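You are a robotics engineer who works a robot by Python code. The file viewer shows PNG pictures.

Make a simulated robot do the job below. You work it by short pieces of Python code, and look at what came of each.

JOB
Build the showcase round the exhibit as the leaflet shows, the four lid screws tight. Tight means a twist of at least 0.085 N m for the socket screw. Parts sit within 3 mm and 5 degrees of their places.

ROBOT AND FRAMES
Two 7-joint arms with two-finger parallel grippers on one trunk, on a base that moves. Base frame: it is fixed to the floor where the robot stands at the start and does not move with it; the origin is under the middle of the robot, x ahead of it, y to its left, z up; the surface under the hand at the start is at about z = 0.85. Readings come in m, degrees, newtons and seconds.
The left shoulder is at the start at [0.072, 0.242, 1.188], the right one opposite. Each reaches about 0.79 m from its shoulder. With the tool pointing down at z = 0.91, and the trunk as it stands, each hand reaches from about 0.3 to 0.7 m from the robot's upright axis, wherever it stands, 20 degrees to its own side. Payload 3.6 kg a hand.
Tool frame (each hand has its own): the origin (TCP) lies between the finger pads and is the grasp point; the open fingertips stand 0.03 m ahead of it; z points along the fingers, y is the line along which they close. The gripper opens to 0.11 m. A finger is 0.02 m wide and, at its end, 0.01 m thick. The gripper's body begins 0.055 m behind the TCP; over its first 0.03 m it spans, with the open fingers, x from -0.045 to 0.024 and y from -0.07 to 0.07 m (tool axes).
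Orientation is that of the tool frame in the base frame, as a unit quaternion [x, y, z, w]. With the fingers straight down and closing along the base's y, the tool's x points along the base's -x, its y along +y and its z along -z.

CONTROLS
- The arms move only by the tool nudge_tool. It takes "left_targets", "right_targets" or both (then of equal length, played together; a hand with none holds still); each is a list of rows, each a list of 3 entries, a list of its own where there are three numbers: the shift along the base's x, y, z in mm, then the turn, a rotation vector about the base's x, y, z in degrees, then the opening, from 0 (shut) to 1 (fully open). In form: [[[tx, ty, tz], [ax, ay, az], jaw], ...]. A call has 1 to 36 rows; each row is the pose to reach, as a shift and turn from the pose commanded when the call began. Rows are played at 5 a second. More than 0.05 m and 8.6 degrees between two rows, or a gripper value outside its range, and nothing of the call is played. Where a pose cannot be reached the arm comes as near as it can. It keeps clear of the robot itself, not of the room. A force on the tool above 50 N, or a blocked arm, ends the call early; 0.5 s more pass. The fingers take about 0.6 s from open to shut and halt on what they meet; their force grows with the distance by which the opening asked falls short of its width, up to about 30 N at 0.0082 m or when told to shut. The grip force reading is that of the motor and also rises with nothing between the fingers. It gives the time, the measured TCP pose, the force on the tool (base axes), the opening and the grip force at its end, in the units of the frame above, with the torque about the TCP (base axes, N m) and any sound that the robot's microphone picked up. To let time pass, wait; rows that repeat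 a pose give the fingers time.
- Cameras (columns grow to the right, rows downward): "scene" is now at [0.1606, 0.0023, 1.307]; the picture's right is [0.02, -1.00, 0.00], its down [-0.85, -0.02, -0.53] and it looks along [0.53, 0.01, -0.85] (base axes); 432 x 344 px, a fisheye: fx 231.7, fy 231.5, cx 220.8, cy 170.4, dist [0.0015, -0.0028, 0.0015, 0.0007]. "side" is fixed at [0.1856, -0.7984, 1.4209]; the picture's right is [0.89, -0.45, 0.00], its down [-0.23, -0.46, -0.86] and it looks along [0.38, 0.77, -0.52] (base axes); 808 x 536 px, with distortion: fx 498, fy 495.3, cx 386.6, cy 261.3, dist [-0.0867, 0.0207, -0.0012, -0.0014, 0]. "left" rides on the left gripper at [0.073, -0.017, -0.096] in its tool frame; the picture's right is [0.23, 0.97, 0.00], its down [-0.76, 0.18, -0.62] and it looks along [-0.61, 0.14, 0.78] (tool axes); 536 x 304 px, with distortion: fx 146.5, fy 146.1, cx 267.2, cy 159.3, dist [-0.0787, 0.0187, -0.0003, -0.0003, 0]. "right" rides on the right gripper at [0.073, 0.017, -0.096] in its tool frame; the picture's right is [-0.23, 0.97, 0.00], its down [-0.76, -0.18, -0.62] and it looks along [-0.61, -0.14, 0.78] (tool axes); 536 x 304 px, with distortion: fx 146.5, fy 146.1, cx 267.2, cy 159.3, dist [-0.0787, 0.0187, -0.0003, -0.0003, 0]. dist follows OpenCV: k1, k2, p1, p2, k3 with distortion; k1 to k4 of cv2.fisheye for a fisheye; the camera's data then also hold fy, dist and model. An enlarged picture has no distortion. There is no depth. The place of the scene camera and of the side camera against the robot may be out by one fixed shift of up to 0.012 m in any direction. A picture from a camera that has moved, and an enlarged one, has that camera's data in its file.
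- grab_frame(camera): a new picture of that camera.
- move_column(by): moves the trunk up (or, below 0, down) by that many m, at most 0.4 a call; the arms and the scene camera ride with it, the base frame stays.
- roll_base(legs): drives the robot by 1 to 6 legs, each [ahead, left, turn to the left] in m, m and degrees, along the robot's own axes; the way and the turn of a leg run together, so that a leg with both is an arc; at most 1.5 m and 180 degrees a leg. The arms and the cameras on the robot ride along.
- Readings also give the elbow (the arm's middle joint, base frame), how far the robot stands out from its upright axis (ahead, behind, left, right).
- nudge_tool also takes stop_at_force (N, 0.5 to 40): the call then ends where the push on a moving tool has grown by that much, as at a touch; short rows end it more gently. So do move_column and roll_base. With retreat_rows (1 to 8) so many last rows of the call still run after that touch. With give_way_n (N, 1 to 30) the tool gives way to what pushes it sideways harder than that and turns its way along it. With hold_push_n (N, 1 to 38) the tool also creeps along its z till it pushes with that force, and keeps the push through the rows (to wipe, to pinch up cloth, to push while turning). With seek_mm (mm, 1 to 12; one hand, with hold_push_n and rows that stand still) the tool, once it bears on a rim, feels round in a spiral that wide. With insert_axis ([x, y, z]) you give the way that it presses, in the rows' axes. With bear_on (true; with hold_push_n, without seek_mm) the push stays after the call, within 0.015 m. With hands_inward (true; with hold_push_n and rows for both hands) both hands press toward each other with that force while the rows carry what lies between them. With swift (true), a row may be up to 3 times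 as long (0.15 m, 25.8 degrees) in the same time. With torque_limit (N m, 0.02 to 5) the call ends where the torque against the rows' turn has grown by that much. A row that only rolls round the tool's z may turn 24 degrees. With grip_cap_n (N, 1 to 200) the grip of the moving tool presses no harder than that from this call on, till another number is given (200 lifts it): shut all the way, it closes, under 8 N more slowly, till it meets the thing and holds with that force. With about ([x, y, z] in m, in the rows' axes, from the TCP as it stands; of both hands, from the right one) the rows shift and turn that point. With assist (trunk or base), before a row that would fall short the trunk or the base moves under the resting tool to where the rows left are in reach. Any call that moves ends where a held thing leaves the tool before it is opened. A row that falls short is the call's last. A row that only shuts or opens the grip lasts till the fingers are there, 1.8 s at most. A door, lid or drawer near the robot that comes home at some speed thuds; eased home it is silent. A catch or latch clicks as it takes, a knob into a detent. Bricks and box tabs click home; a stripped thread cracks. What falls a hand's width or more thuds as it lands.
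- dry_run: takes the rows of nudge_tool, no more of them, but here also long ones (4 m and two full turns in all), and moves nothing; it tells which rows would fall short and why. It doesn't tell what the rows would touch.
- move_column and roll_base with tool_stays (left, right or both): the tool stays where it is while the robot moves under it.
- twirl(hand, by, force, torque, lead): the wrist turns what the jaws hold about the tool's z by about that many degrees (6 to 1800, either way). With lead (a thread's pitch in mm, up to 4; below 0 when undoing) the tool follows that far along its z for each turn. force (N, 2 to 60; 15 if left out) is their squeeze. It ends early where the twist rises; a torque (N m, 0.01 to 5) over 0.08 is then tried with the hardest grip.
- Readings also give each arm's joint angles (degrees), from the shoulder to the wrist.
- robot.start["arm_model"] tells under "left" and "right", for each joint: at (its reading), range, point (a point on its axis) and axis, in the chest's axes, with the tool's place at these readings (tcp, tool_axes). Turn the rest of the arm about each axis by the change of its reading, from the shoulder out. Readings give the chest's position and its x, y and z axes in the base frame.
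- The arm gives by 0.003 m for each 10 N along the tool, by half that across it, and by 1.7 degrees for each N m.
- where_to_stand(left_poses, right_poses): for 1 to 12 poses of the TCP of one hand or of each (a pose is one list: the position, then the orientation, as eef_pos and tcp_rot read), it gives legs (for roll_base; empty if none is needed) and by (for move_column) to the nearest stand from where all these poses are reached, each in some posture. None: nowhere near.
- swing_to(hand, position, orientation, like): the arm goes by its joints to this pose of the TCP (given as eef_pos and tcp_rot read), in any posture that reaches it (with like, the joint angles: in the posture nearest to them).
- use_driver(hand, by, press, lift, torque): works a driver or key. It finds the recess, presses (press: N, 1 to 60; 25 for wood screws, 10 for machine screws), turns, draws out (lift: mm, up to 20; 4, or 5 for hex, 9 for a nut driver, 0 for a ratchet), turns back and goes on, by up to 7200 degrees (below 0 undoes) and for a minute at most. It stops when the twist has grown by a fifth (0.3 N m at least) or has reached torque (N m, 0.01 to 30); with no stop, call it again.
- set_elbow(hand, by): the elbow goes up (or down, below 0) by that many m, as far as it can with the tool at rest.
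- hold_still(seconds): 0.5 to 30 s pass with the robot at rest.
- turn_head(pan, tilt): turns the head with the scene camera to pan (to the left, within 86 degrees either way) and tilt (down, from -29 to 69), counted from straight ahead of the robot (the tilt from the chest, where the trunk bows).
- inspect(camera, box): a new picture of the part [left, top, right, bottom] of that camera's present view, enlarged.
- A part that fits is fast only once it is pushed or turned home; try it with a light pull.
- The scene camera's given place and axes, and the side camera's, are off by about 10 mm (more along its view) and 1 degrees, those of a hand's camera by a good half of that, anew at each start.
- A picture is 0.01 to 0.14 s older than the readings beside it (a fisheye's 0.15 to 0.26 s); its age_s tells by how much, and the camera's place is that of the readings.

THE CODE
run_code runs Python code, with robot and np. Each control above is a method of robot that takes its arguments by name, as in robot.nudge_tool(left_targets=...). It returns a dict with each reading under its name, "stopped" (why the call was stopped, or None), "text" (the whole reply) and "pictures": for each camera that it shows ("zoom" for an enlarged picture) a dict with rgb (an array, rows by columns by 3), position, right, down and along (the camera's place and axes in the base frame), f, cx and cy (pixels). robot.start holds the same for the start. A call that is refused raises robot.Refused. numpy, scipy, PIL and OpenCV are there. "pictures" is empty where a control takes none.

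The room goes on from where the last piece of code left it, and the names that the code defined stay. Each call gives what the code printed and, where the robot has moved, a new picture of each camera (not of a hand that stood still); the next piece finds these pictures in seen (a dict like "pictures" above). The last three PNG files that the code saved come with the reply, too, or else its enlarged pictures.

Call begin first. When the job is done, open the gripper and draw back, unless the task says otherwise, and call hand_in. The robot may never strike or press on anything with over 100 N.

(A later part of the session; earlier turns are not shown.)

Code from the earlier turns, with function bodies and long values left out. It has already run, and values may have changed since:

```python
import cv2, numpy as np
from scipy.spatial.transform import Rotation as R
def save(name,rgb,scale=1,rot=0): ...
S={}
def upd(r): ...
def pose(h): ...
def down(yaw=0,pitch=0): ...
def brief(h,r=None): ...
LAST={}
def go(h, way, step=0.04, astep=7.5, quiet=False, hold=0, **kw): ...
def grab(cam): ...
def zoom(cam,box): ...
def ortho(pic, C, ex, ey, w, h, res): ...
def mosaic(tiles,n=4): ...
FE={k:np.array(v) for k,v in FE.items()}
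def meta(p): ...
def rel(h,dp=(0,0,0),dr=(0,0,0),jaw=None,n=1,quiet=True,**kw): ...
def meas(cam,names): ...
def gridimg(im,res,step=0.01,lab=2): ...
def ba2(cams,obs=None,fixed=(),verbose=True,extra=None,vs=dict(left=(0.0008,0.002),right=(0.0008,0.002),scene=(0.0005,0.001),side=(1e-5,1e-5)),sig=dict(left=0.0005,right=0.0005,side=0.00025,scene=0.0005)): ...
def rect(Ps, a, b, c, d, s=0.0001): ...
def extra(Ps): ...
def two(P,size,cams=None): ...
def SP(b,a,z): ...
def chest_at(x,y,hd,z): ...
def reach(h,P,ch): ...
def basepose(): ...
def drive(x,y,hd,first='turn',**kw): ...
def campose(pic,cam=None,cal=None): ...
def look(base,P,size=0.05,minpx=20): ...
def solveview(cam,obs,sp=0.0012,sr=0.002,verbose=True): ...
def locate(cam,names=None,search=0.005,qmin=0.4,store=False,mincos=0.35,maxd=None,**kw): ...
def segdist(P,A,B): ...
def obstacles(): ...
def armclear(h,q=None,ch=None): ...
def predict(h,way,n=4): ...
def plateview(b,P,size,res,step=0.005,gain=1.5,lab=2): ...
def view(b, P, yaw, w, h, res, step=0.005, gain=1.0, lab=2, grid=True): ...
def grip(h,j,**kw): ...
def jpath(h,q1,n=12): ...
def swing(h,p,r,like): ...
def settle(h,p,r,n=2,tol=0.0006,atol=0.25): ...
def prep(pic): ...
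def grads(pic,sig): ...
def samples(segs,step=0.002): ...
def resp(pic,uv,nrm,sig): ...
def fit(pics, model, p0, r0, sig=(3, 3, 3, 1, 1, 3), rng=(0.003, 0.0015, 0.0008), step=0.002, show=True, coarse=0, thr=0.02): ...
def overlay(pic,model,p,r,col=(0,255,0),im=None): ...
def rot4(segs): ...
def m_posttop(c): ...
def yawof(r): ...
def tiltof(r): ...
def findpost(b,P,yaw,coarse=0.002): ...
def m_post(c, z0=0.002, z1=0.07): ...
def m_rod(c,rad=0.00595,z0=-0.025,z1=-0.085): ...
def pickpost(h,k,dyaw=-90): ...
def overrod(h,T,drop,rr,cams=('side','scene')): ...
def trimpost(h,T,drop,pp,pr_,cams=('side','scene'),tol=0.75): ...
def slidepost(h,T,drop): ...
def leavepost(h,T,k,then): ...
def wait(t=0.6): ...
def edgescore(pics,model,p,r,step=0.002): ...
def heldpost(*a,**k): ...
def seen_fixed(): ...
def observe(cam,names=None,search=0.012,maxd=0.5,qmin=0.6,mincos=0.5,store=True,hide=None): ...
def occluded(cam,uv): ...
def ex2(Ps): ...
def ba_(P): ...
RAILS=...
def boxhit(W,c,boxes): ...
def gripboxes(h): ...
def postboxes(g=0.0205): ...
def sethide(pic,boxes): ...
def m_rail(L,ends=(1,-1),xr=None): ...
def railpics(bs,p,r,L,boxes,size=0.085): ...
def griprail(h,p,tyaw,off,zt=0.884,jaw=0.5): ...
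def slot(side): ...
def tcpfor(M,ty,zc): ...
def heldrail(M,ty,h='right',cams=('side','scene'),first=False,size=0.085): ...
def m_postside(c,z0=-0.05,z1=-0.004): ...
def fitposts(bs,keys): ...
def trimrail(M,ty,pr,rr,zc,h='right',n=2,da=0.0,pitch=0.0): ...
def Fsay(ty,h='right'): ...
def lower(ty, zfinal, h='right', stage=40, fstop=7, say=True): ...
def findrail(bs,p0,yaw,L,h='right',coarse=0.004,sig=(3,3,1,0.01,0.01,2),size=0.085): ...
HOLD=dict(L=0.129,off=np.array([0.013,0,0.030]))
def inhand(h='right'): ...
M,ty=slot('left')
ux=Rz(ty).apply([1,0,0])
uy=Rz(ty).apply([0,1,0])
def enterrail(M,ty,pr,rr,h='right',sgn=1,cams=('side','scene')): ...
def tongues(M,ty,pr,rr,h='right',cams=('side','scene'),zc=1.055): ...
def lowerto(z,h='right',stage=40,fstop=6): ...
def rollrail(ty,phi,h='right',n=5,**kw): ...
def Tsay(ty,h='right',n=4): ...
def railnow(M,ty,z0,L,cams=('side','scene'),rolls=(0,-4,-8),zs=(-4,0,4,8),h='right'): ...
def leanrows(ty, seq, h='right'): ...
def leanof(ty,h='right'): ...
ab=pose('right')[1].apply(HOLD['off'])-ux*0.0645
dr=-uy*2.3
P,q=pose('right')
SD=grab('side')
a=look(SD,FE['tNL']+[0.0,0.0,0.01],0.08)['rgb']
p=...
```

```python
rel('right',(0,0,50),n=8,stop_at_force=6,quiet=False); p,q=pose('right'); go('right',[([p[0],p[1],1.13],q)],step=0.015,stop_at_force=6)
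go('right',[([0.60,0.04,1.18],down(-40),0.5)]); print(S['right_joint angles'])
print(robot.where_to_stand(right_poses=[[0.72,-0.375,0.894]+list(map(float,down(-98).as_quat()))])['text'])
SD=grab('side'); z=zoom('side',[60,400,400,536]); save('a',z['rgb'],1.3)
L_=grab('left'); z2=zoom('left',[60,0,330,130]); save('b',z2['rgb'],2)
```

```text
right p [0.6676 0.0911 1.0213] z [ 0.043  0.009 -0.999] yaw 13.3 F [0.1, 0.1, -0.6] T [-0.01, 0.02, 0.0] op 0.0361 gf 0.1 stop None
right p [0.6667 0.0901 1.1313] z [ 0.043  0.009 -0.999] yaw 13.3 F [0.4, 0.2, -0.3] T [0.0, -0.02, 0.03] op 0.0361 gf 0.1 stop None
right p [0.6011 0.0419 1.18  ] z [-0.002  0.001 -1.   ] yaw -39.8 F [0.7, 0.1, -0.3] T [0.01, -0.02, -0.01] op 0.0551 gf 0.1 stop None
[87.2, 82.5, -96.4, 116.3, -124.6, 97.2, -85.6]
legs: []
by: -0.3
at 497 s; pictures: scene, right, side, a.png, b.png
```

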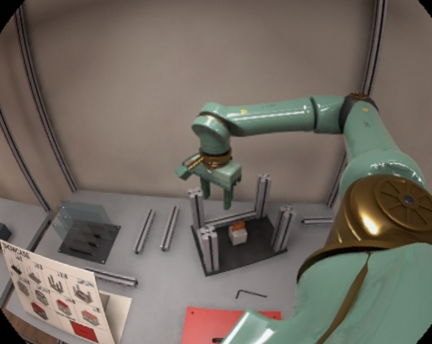

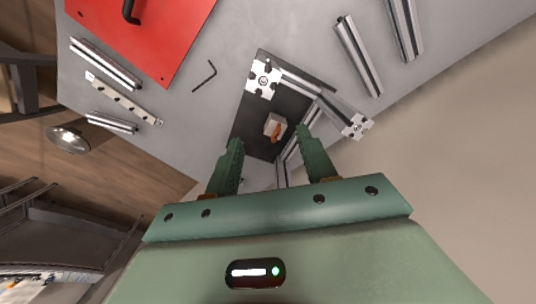

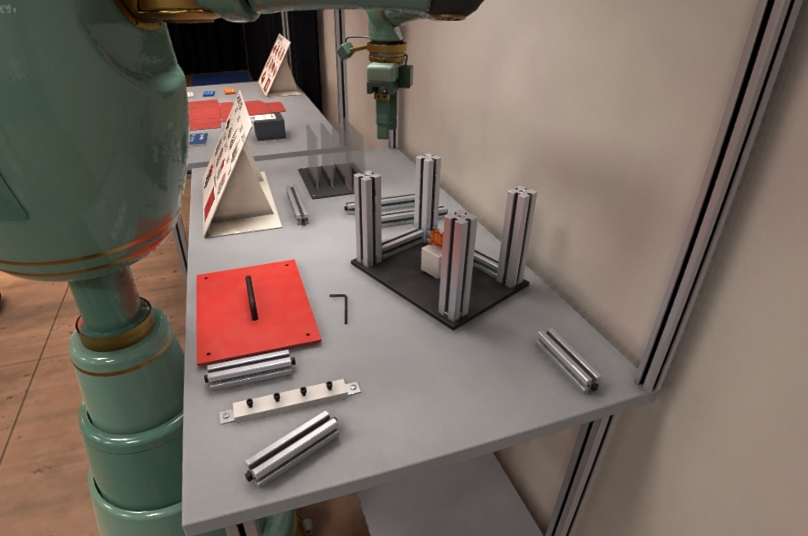

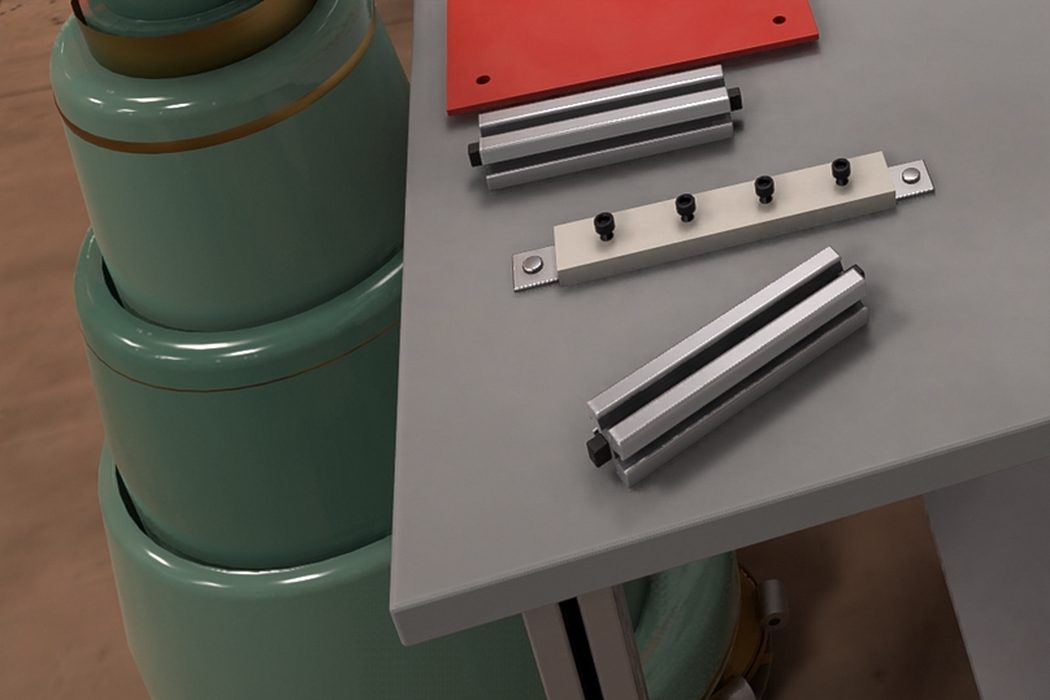

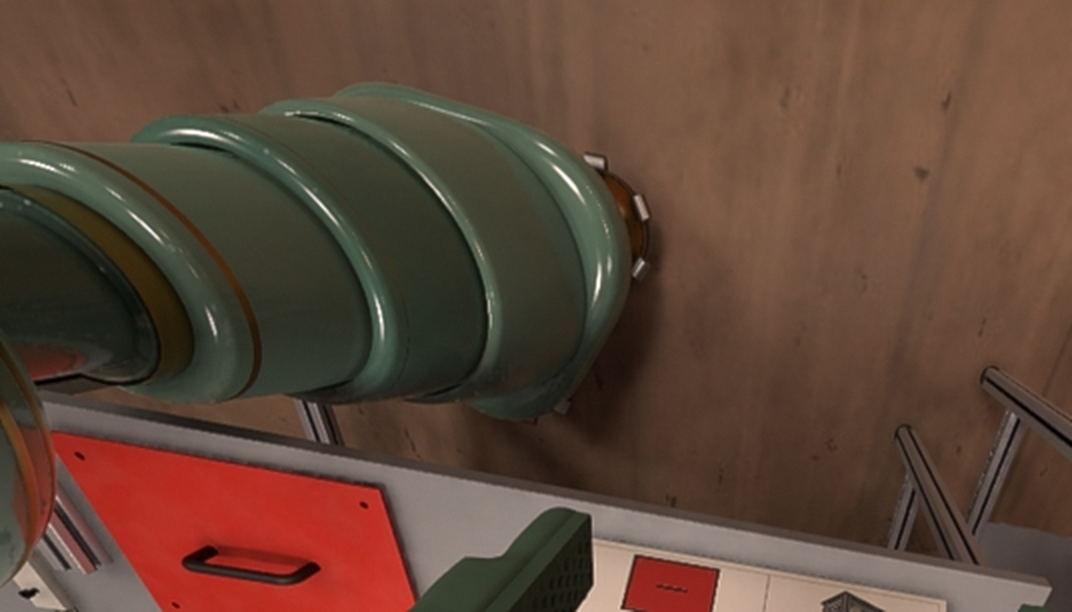

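```python
p,q=pose('left'); go('left',[(p+[0,0,0.06],q)]); print(S['left_joint angles'])
go('right',[([0.64,0.0,1.27],down(-80))])
drive(0.06,0.015,38); upd(robot.move_column(by=-0.11)); print(S['chest position'],S['left_eef_pos']); brief('right'); print(S['right_joint angles'])
upd(robot.turn_head(pan=-52,tilt=36))
c,y,L=RAILS['S4']; P=np.r_[c,0.864]
predict('right',[([0.70,-0.33,1.15],down(-98)),([0.72,-0.38,1.0],down(-98)),([0.72,-0.385,0.896],down(-98))])
```

```text
left p [0.0762 0.6134 1.3696] z [ 0.004 -0.002 -1.   ] yaw -10.2 F [0.9, -0.3, -1.1] T [0.0, 0.01, 0.0] op 0.1101 gf 0.0 stop None
[107.1, 58.7, -87.6, 92.1, 148.9, -133.8, 24.3]
right p [ 0.64   -0.0006  1.2699] z [ 0.005 -0.004 -1.   ] yaw -80.2 F [-0.1, 0.0, -0.9] T [-0.04, -0.03, 0.02] op 0.0551 gf 0.1 stop None
base [0.0617, 0.0178, 38.4] None
[0.0788, 0.0317, 1.3157] [0.1944, 0.5772, 1.2607]
right p [ 0.6168 -0.1395  1.1602] z [ 0.007 -0.002 -1.   ] yaw -91.9 F [0.3, 0.4, 0.1] T [0.01, 0.01, 0.0] op 0.0551 gf 0.0 stop None
[94.0, 90.9, -83.9, 114.3, -127.6, 118.5, -66.6]
[ 0.7  -0.33  1.15] [  90.   99.  -83.   82. -129.  116. -100.] err 0.0000 ('wrist', 'NR', 0.133)
[ 0.72 -0.38  1.  ] [  79.   91. -103.   62.  -98.   78.  -98.] err 0.0000 ('wrist', 'NR', 0.154)
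[ 0.72  -0.385  0.896] [  59.   77. -108.   43.  -69.   60. -105.] err 0.0000 ('fore', 'NR', 0.131)
at 505 s; pictures: scene, right, left, side
```

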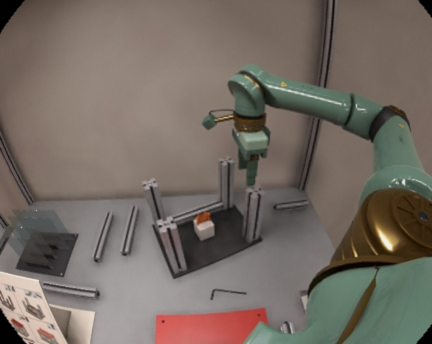

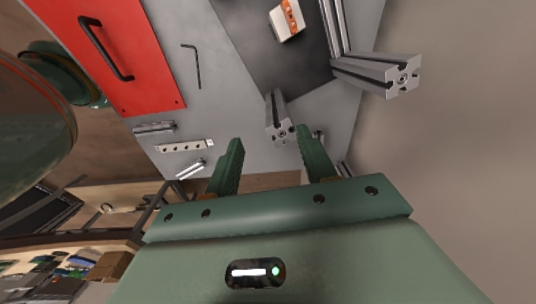

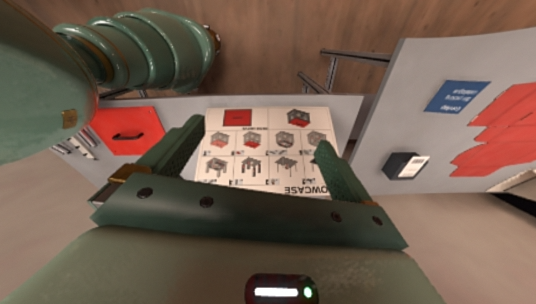

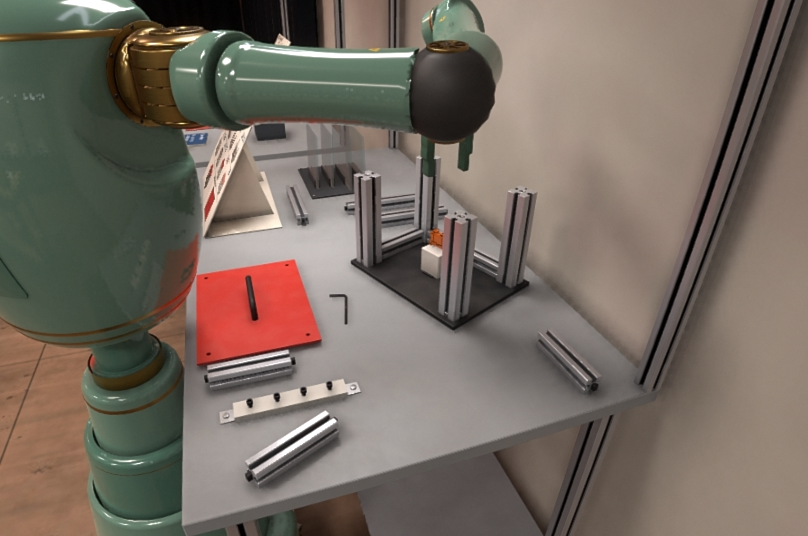

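```python
import inspect as _ins
save('side',grab('side')['rgb'],1.5); save('scene',grab('scene')['rgb'],2); save('rh',grab('right')['rgb'],1.5)
```

```text
at 505 s; pictures: side.png, scene.png, rh.png
```

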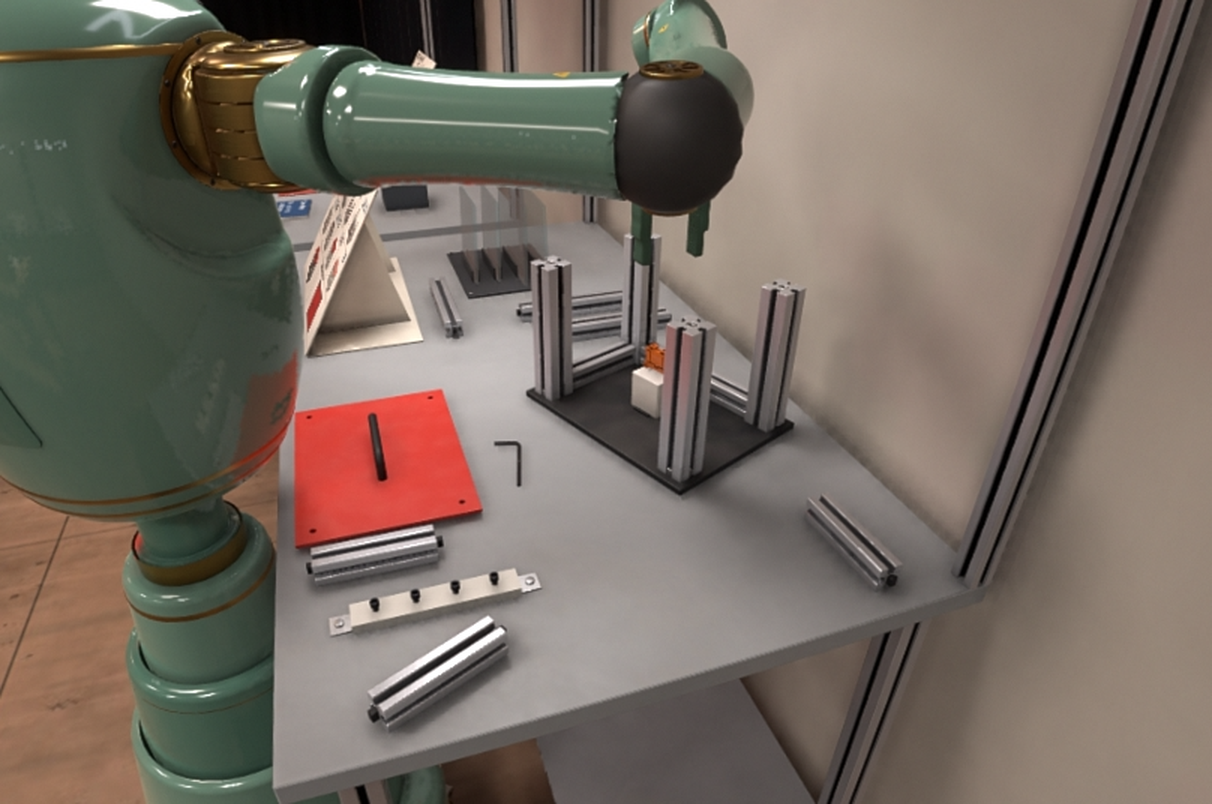

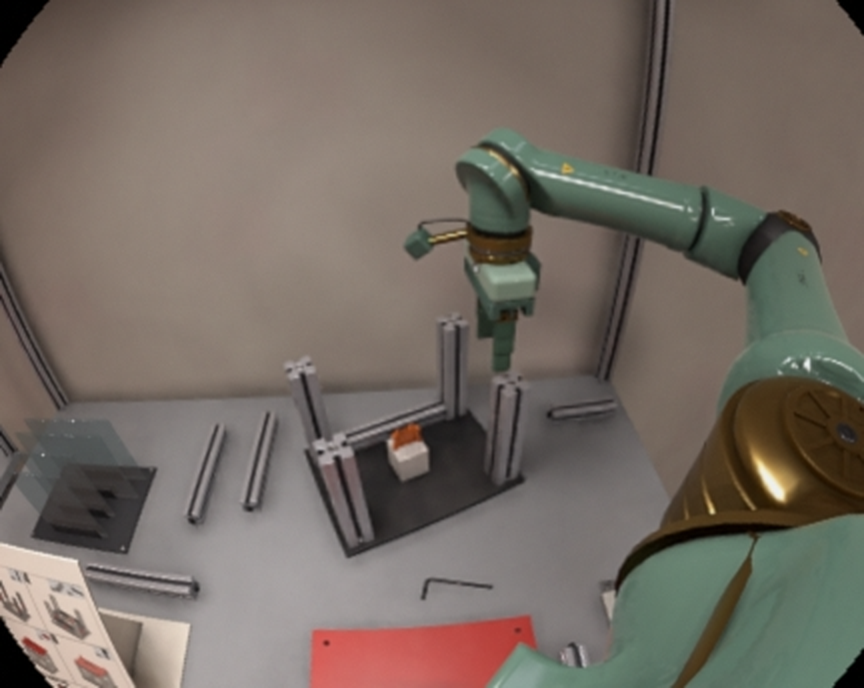

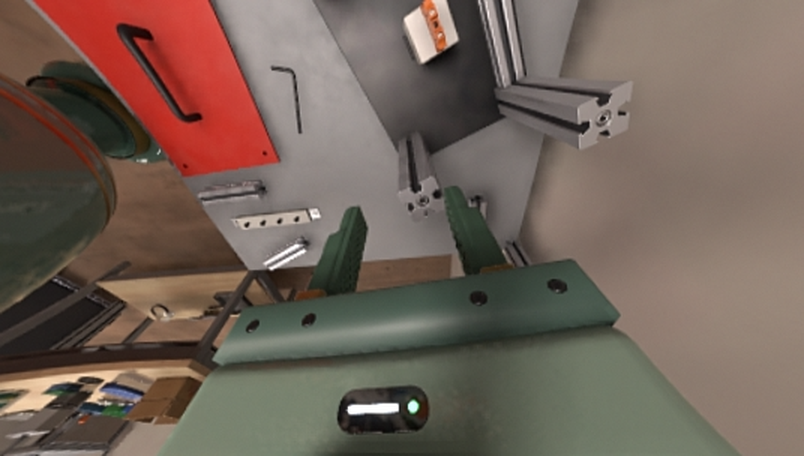

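```python
h='right'
print(RAILS)
go(h,[((0.70,-0.33,1.15),down(-98)),((0.72,-0.38,1.03),down(-98))],step=0.03)
print(S['right_joint angles'],armclear(h),S['right_elbow'])
wait(0.5)
bs=[grab('side'),locate('scene',qmin=0.45,sr=0.004,sp=0.002,mincos=0.3),grab('right')]
p,y=findrail(bs,(0.72,-0.37,0.864),82,0.129)
save('m',mosaic([cv2.resize(i,(400,400)) for i in LAST['ims']],3))
```

```text
{'S1': ([0.403, 0.252], -8.5, 0.129), 'S2': ([0.255, -0.163], -8.7, 0.129), 'S3': ([0.269, -0.336], 16.5, 0.129), 'S4': ([0.72, -0.37], 82, 0.129), 'L1': ([0.515, -0.402], -9, 0.209), 'L2': ([0.747, 0.223], -8, 0.209), 'L3': ([0.733, 0.324], -8, 0.209), 'L4': ([0.52, 0.43], 82, 0.209)}
right p [ 0.7188 -0.3799  1.0322] z [-0.001  0.002 -1.   ] yaw -97.9 F [0.3, 0.6, -0.3] T [0.0, 0.02, -0.03] op 0.0551 gf 0.1 stop None
[80.1, 94.1, -97.0, 65.3, -105.2, 85.6, -99.3] [('upper', 'NR', 0.287), ('fore', 'NR', 0.196), ('wrist', 'NR', 0.165)] [0.4416, -0.3908, 1.3057]
scene view shift [0.44 0.38 1.24] turn [ 0.08  0.16 -0.03] ['lid1 0.24', 'lid2 0.18', 'tNL 0.23', 'tFL 0.09', 'tNR 0.12']
rail [ 718.9 -368.8  863.7] 83.96 [0.66, 0.57, 0.72, 0.7, 0.39, 0.42]
at 508 s; pictures: scene, right, side, m.png
```

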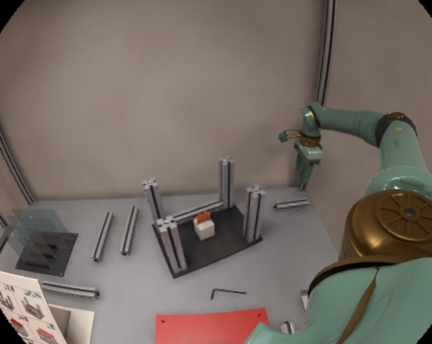

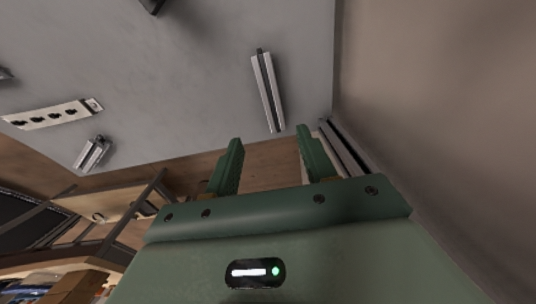

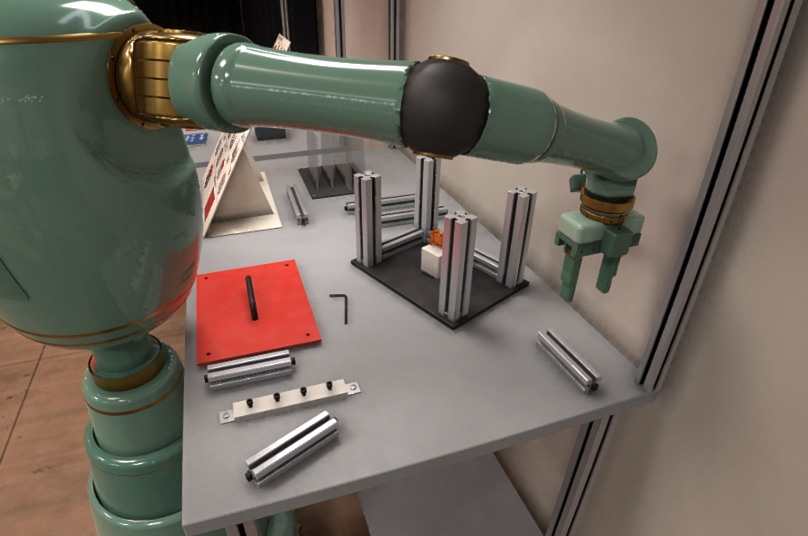

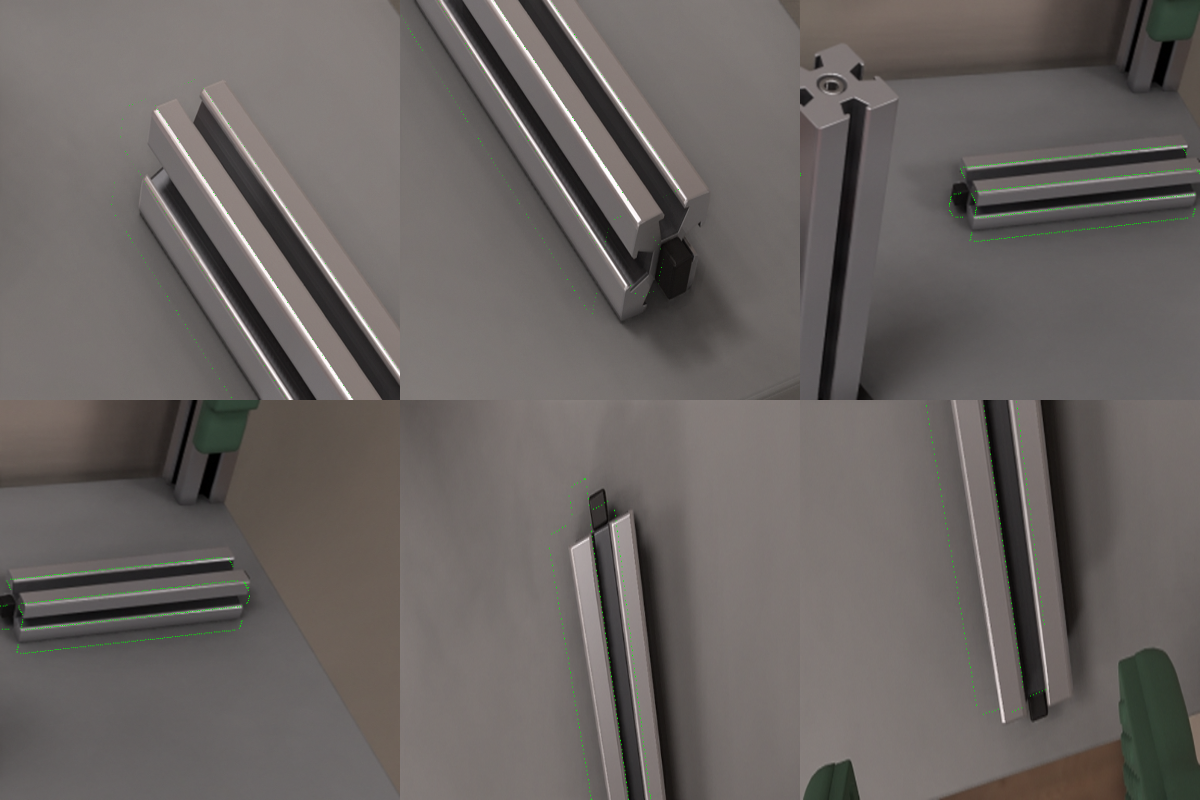

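```python
p,y=findrail(bs,(0.727,-0.374,0.864),84,0.129)
save('m',mosaic([cv2.resize(i,(400,400)) for i in LAST['ims']],3))
M,ty=slot('right'); print(M,ty)
rr=down(y-180); P=np.array([p[0],p[1],0.894])-rr.apply([0.013,0,0])
predict(h,[(P+[0,0,0.045],rr),(P,rr),(P+[0,0,0.2],rr),(np.r_[M[:2],1.14],down(ty)),(np.r_[M[:2],0.969],down(ty))])
```

```text
rail [ 727.  -373.5  863.4] 84.06 [0.77, 0.89, 0.87, 0.86, 0.96, 0.87]
[ 0.71350611 -0.15465501  1.06100277] -166.3068046081487
[ 0.726 -0.386  0.939] [  67.   83. -105.   50.  -82.   67. -105.] err 0.0000 ('fore', 'NR', 0.152)
[ 0.726 -0.386  0.894] [  58.   75. -105.   39.  -69.   63. -110.] err 0.0000 ('fore', 'NR', 0.128)
[ 0.726 -0.386  1.094] [  75.   95.  -80.   64. -116.  100. -108.] err 0.0000 ('fore', 'NR', 0.155)
[ 0.714 -0.155  1.14 ] [  81.   81.  -72.   89. -132.  118.   -8.] err 0.0000 ('wrist', 'NR', 0.128)
[ 0.714 -0.155  0.969] [  62.   75.  -78.   81. -119.   83.    6.] err 0.0000 ('wrist', 'NR', 0.014)
at 508 s; pictures: m.png
```

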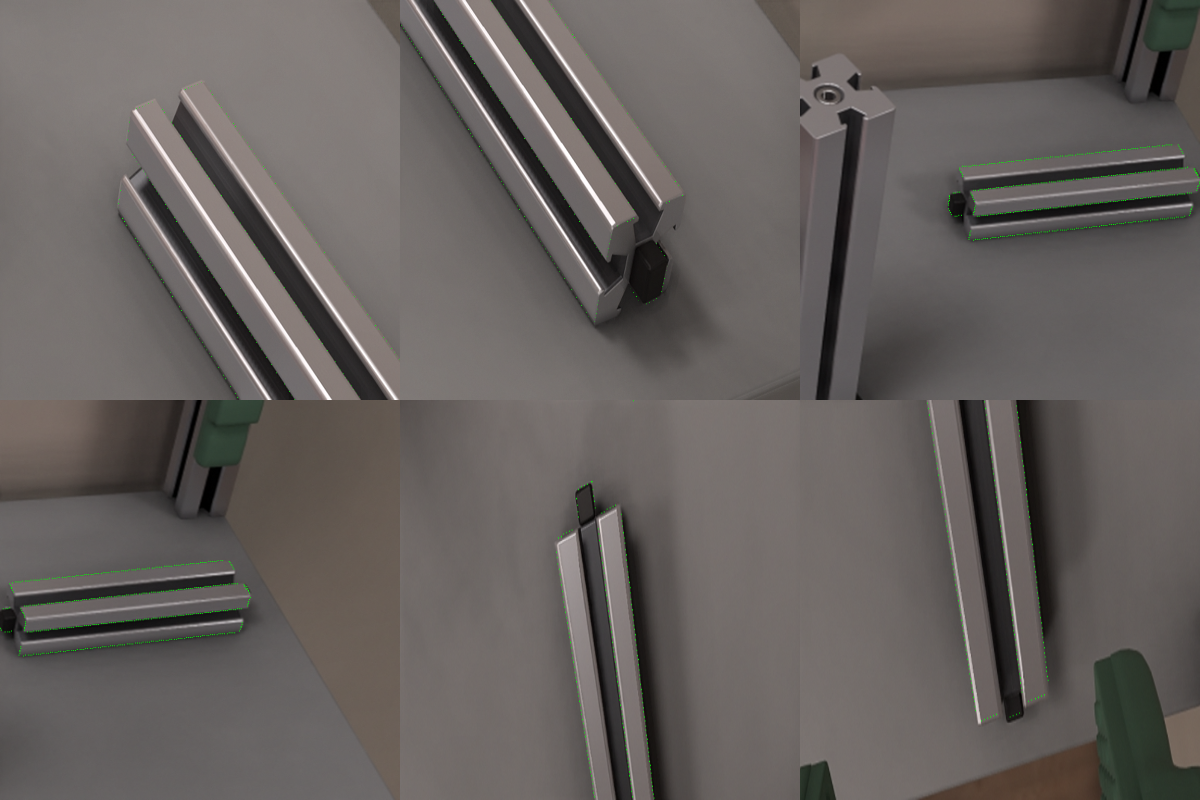

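```python
P,rr=griprail(h,p,y-180,0.013,zt=0.894)
HOLD=dict(L=0.129,off=np.array([0.013,0,0.030]))
go(h,[(P+[0,0,0.25],rr)],step=0.03)
print(S['right_joint angles'],S['right_elbow'])
```

```text
right p [ 0.7243 -0.3858  0.8941] z [ 0.  0. -1.] yaw -95.8 F [-0.3, 0.0, 0.3] T [0.03, 0.01, 0.01] op 0.0551 gf 0.0 stop None
[57.4, 75.5, -104.7, 40.4, -69.6, 62.0, -109.5] [('upper', 'NR', 0.189), ('fore', 'NR', 0.129), ('wrist', 'NR', 0.158)]
right p [ 0.7239 -0.3854  0.8946] z [-0.001  0.001 -1.   ] yaw -95.8 F [-1.2, 0.1, 2.0] T [0.01, 0.03, 0.0] op 0.0294 gf 30.1 stop None
right p [ 0.7266 -0.3876  0.924 ] z [ 0.  0. -1.] yaw -95.8 F [0.9, -0.7, -0.7] T [0.0, -0.02, 0.01] op 0.0294 gf 29.2 stop None
right p [ 0.7252 -0.3857  1.1438] z [-0.001 -0.001 -1.   ] yaw -95.8 F [0.4, 0.0, -1.9] T [-0.01, -0.04, -0.03] op 0.0294 gf 30.1 stop None
[80.8, 95.8, -74.8, 64.8, -127.6, 113.8, -114.4] [0.4358, -0.394, 1.3192]
at 516 s; pictures: scene, right, side
```

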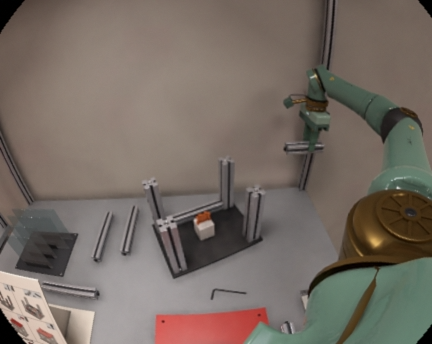

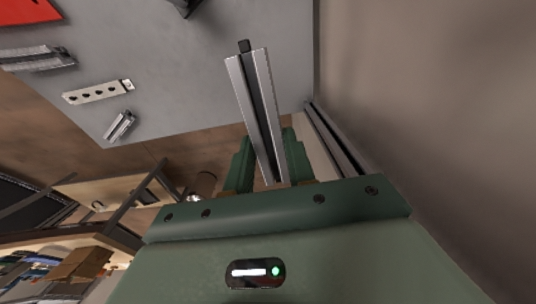

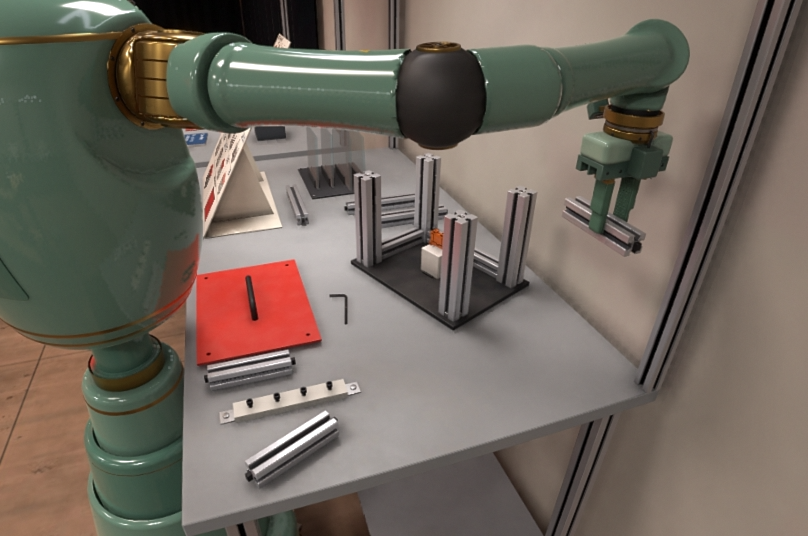

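```python
go(h,[((0.69,-0.27,1.15),down(-110))],step=0.03,quiet=True)
upd(robot.move_column(by=0.06,tool_stays='right'))
T,rr=tcpfor(M,ty,1.086)
go(h,[((0.685,-0.22,1.15),down(ty)),(T+[0,0,0.02],rr),(T,rr)],step=0.025,stop_at_force=None) if False else go(h,[((0.685,-0.22,1.15),down(ty)),(T+[0,0,0.02],rr),(T,rr)],step=0.025)
print(S['right_joint angles'],S['right_elbow'],S['chest'] if 'chest' in S else '')
pr,rr=heldrail(M,ty)
save('m',mosaic([cv2.resize(i,(450,450)) for i in LAST['ims']],2))
```

```text
right p [ 0.7012 -0.1565  1.1168] z [-0.002 -0.    -1.   ] yaw -166.3 F [0.3, -0.7, -1.4] T [-0.02, 0.0, -0.01] op 0.0294 gf 29.4 stop None
[73.4, 80.5, -81.0, 88.7, -122.1, 96.8, 3.2] [0.4845, -0.3429, 1.3544] 
along -0.01 across 0.35 z 1085.7 | roll 0.19 pitch -0.22 yaw -0.60 | vs read [ 0.3  1.  -1. ] [0.88, 0.88, 0.78, 0.78]
at 523 s; pictures: scene, right, left, side, m.png
```

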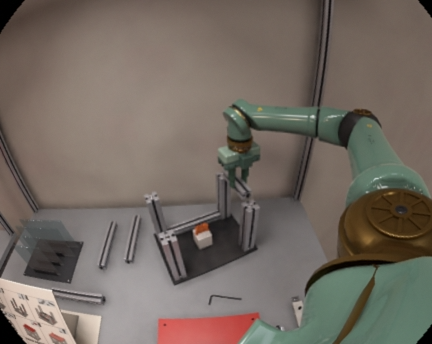

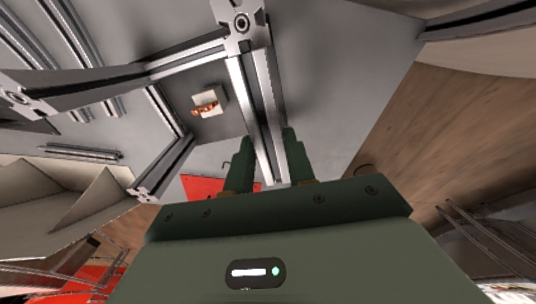

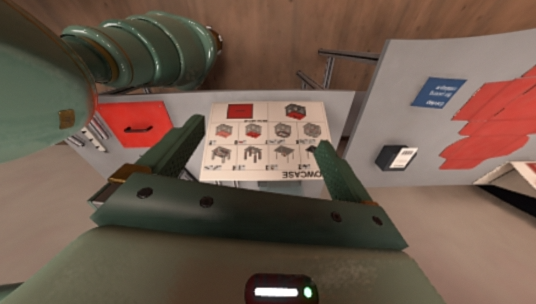

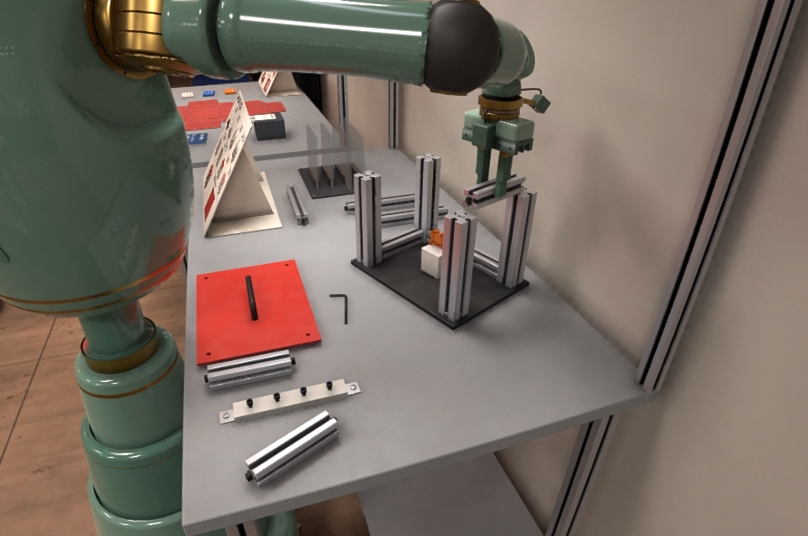

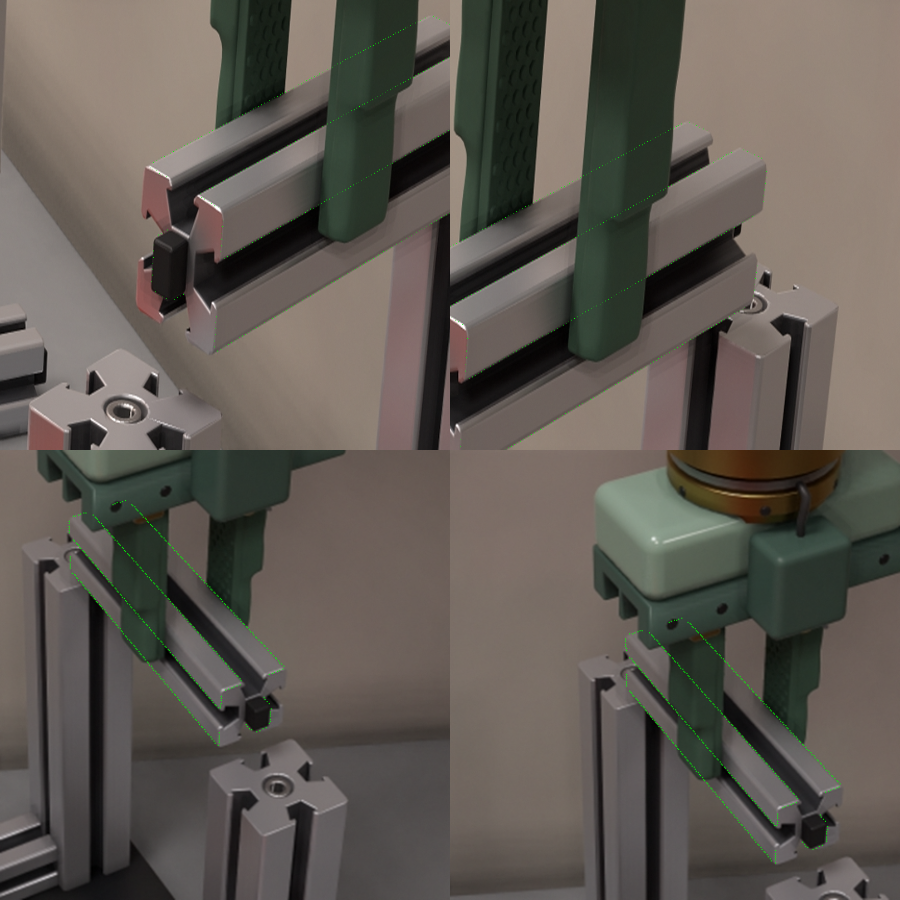

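```python
ok,pr,rr=enterrail(M,ty,pr,rr)
print(ok)
if ok:
    ok,pr,rr=tongues(M,ty,pr,rr); print(ok)
save('m',mosaic([cv2.resize(i,(450,450)) for i in LAST['ims']],2))
```

```text
along -1.97 across -0.68 z 1082.8 | roll -0.18 pitch 3.02 yaw -0.02 | vs read [ 0.1 -0.4  1.4] [0.9, 0.85, 0.82, 0.82]
along -1.45 across 0.09 z 1075.4 | roll -0.03 pitch 3.04 yaw -0.05 | vs read [ 1.3  0.5 -0.5] [0.9, 0.83, 0.82, 0.83]
F along/across/up [-0.2   0.15 -1.15] T [-0.01  0.08  0.03]
F along/across/up [-2.32 -0.54 -1.28] T [ 0.01  0.07 -0.05]
along 0.81 across -0.13 z 1072.0 | roll -0.22 pitch 0.24 yaw -0.02 | vs read [-0.4 -0.7 -0.4] [0.87, 0.85, 0.82, 0.83]
highest lower corner -3.8 None
True
along 0.29 across -0.04 z 1068.9 | roll 0.09 pitch -0.09 yaw 0.35 | vs read [ 1.2  0.3 -0.8] [0.89, 0.88, 0.86, 0.86]
along 0.30 across 0.36 z 1069.2 | roll 0.11 pitch -0.04 yaw -0.16 | vs read [ 1.2  0.2 -0.7] [0.89, 0.88, 0.85, 0.86]
F along/across/up [-0.31 -0.41 -0.91] T [ 0.02 -0.   -0.01]
along 0.15 across 0.42 z 1055.0 | roll 0.30 pitch -0.09 yaw -0.16 | vs read [ 0.1 -0.7  1. ] [0.93, 0.9, 0.88, 0.89]
None
True
at 538 s; pictures: scene, right, side, m.png
```

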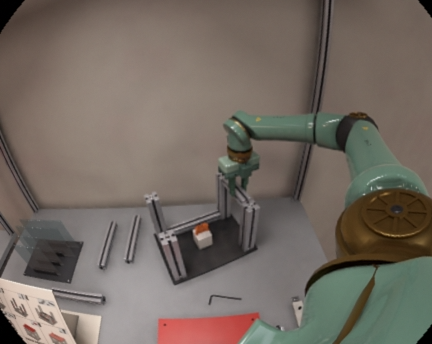

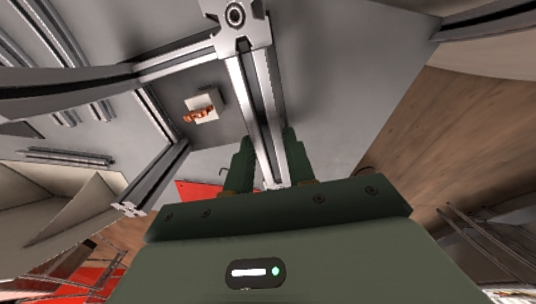

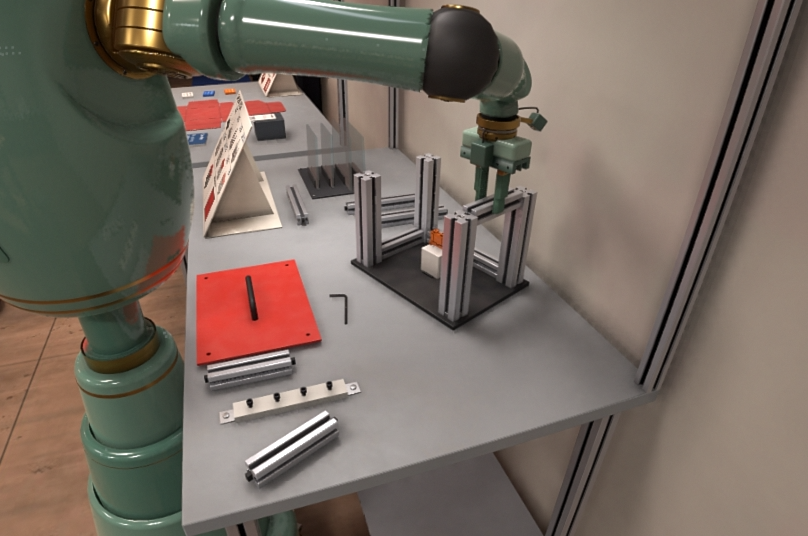

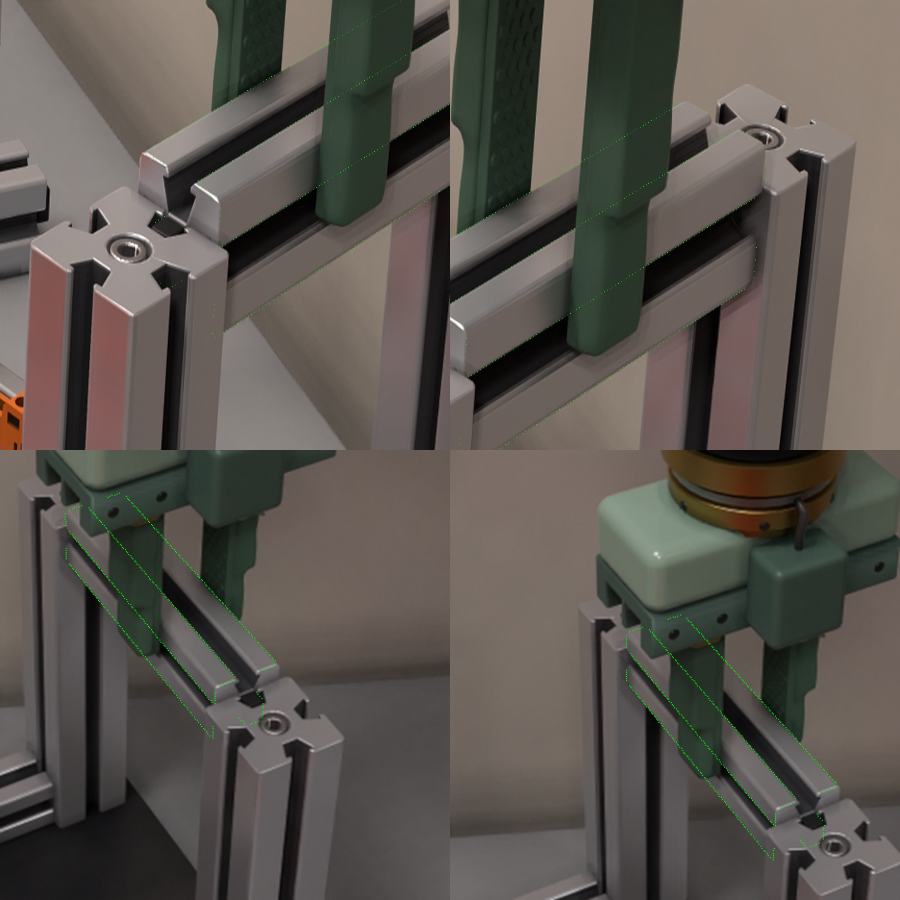

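```python
ok=lowerto(0.9695); print(ok); Fsay(ty); brief(h); print(armclear(h))
b=grab('side'); save('z',look(b,pose(h)[0]+[0,0,0.05],0.3)['rgb'])
```

```text
z 1.0440 F before [ 0.1  0.3 -1.2] [69.8, 77.5, -88.7, 84.8, -116.6, 82.0, 8.8] 
z 1.0046 F before [ 2.   0.7 -1.2] [65.0, 74.4, -89.1, 80.2, -114.2, 75.5, 9.8] 
z 0.9687 F before [-0.2  0.6 -0.9] [60.8, 70.8, -89.2, 75.4, -112.3, 70.2, 10.4] 
True
F along/across/up [ 0.03  0.21 -1.37] T [ 0.03 -0.05 -0.03]
right p [ 0.7013 -0.1579  0.969 ] z [-0.     0.002 -1.   ] yaw -166.3 F [-0.5, -0.2, -1.2] T [-0.04, 0.04, -0.03] op 0.0294 gf 29.9 stop None
[('upper', 'NR', 0.22), ('fore', 'NR', 0.044), ('wrist', 'NR', 0.001)]
at 550 s; pictures: scene, right, side, z.png
```

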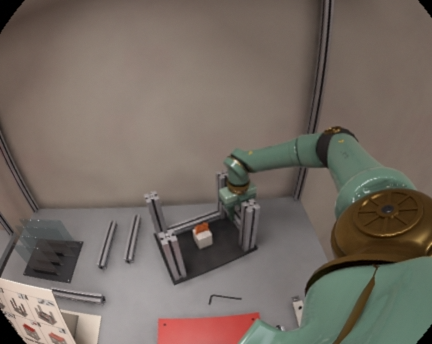

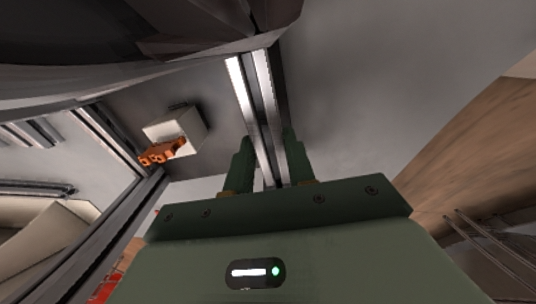

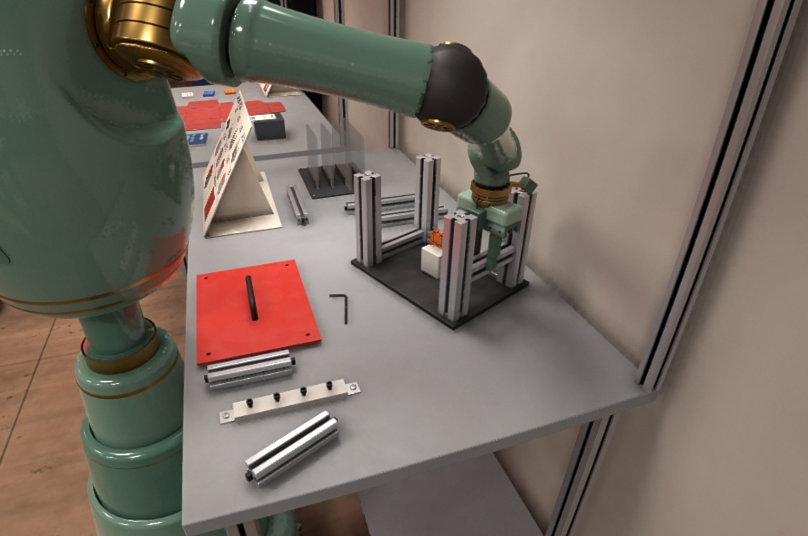

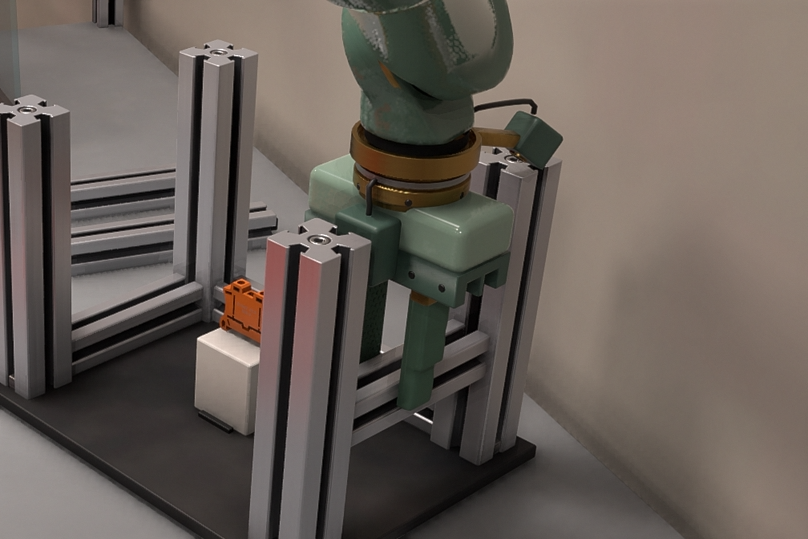

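```python
r=grip(h,0.33); print(r['text'][-400:]); r=wait(1.0); print(r['text'][-300:])
rel(h,(0,0,60),n=6,stop_at_force=6); rel(h,(0,0,90),n=4); brief(h)
wait(0.5); p,r=railnow(M,ty,0.876,0.129,rolls=(0,),zs=(0,3))
save('m',mosaic([cv2.resize(i,(450,450)) for i in LAST['ims']],2))
```

```text
right p [ 0.7012 -0.1579  0.9691] z [-0.     0.002 -1.   ] yaw -166.3 F [0.8, -0.1, 0.7] T [-0.01, -0.02, 0.02] op 0.0361 gf 0.1 stop None
4]
right_elbow: [0.4976, -0.3087, 1.3065]
right joints allow a turn about the tool's z of: [160.0, -180.0]
trunk travel left (down, up): [-0.486, 0.277]
robot x, y, heading: [0.0616, 0.0179, 38.4]
stands out: [0.516, 0.296, 0.562, 0.604]
chest position: [0.0708, 0.0266, 1.3732]
chest axes: [[0.786, 0.6174, -0.0327], [-0.6177, 0.7864, 0.0001], [0.0257, 0.0201, 0.9995]]
head pan, tilt: [-52.0, 36.1]
.3065]
trunk travel left (down, up): [-0.486, 0.277]
robot x, y, heading: [0.0616, 0.0179, 38.4]
stands out: [0.516, 0.296, 0.562, 0.604]
chest position: [0.0707, 0.0266, 1.3732]
chest axes: [[0.786, 0.6174, -0.0326], [-0.6177, 0.7864, 0.0001], [0.0257, 0.0201, 0.9995]]
head pan, tilt: [-52.0, 36.1]
right p [ 0.7012 -0.1581  1.1187] z [-0.     0.002 -1.   ] yaw -166.3 F [0.1, 0.4, 0.5] T [0.03, 0.02, 0.0] op 0.0361 gf 0.1 stop None
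rail along/across [-0.    0.43] z 876.1 roll/pitch/yaw [ 0.05 -0.03  0.14] [1.0, 1.0, 1.0, 1.0]
at 556 s; pictures: scene, right, side, m.png
```

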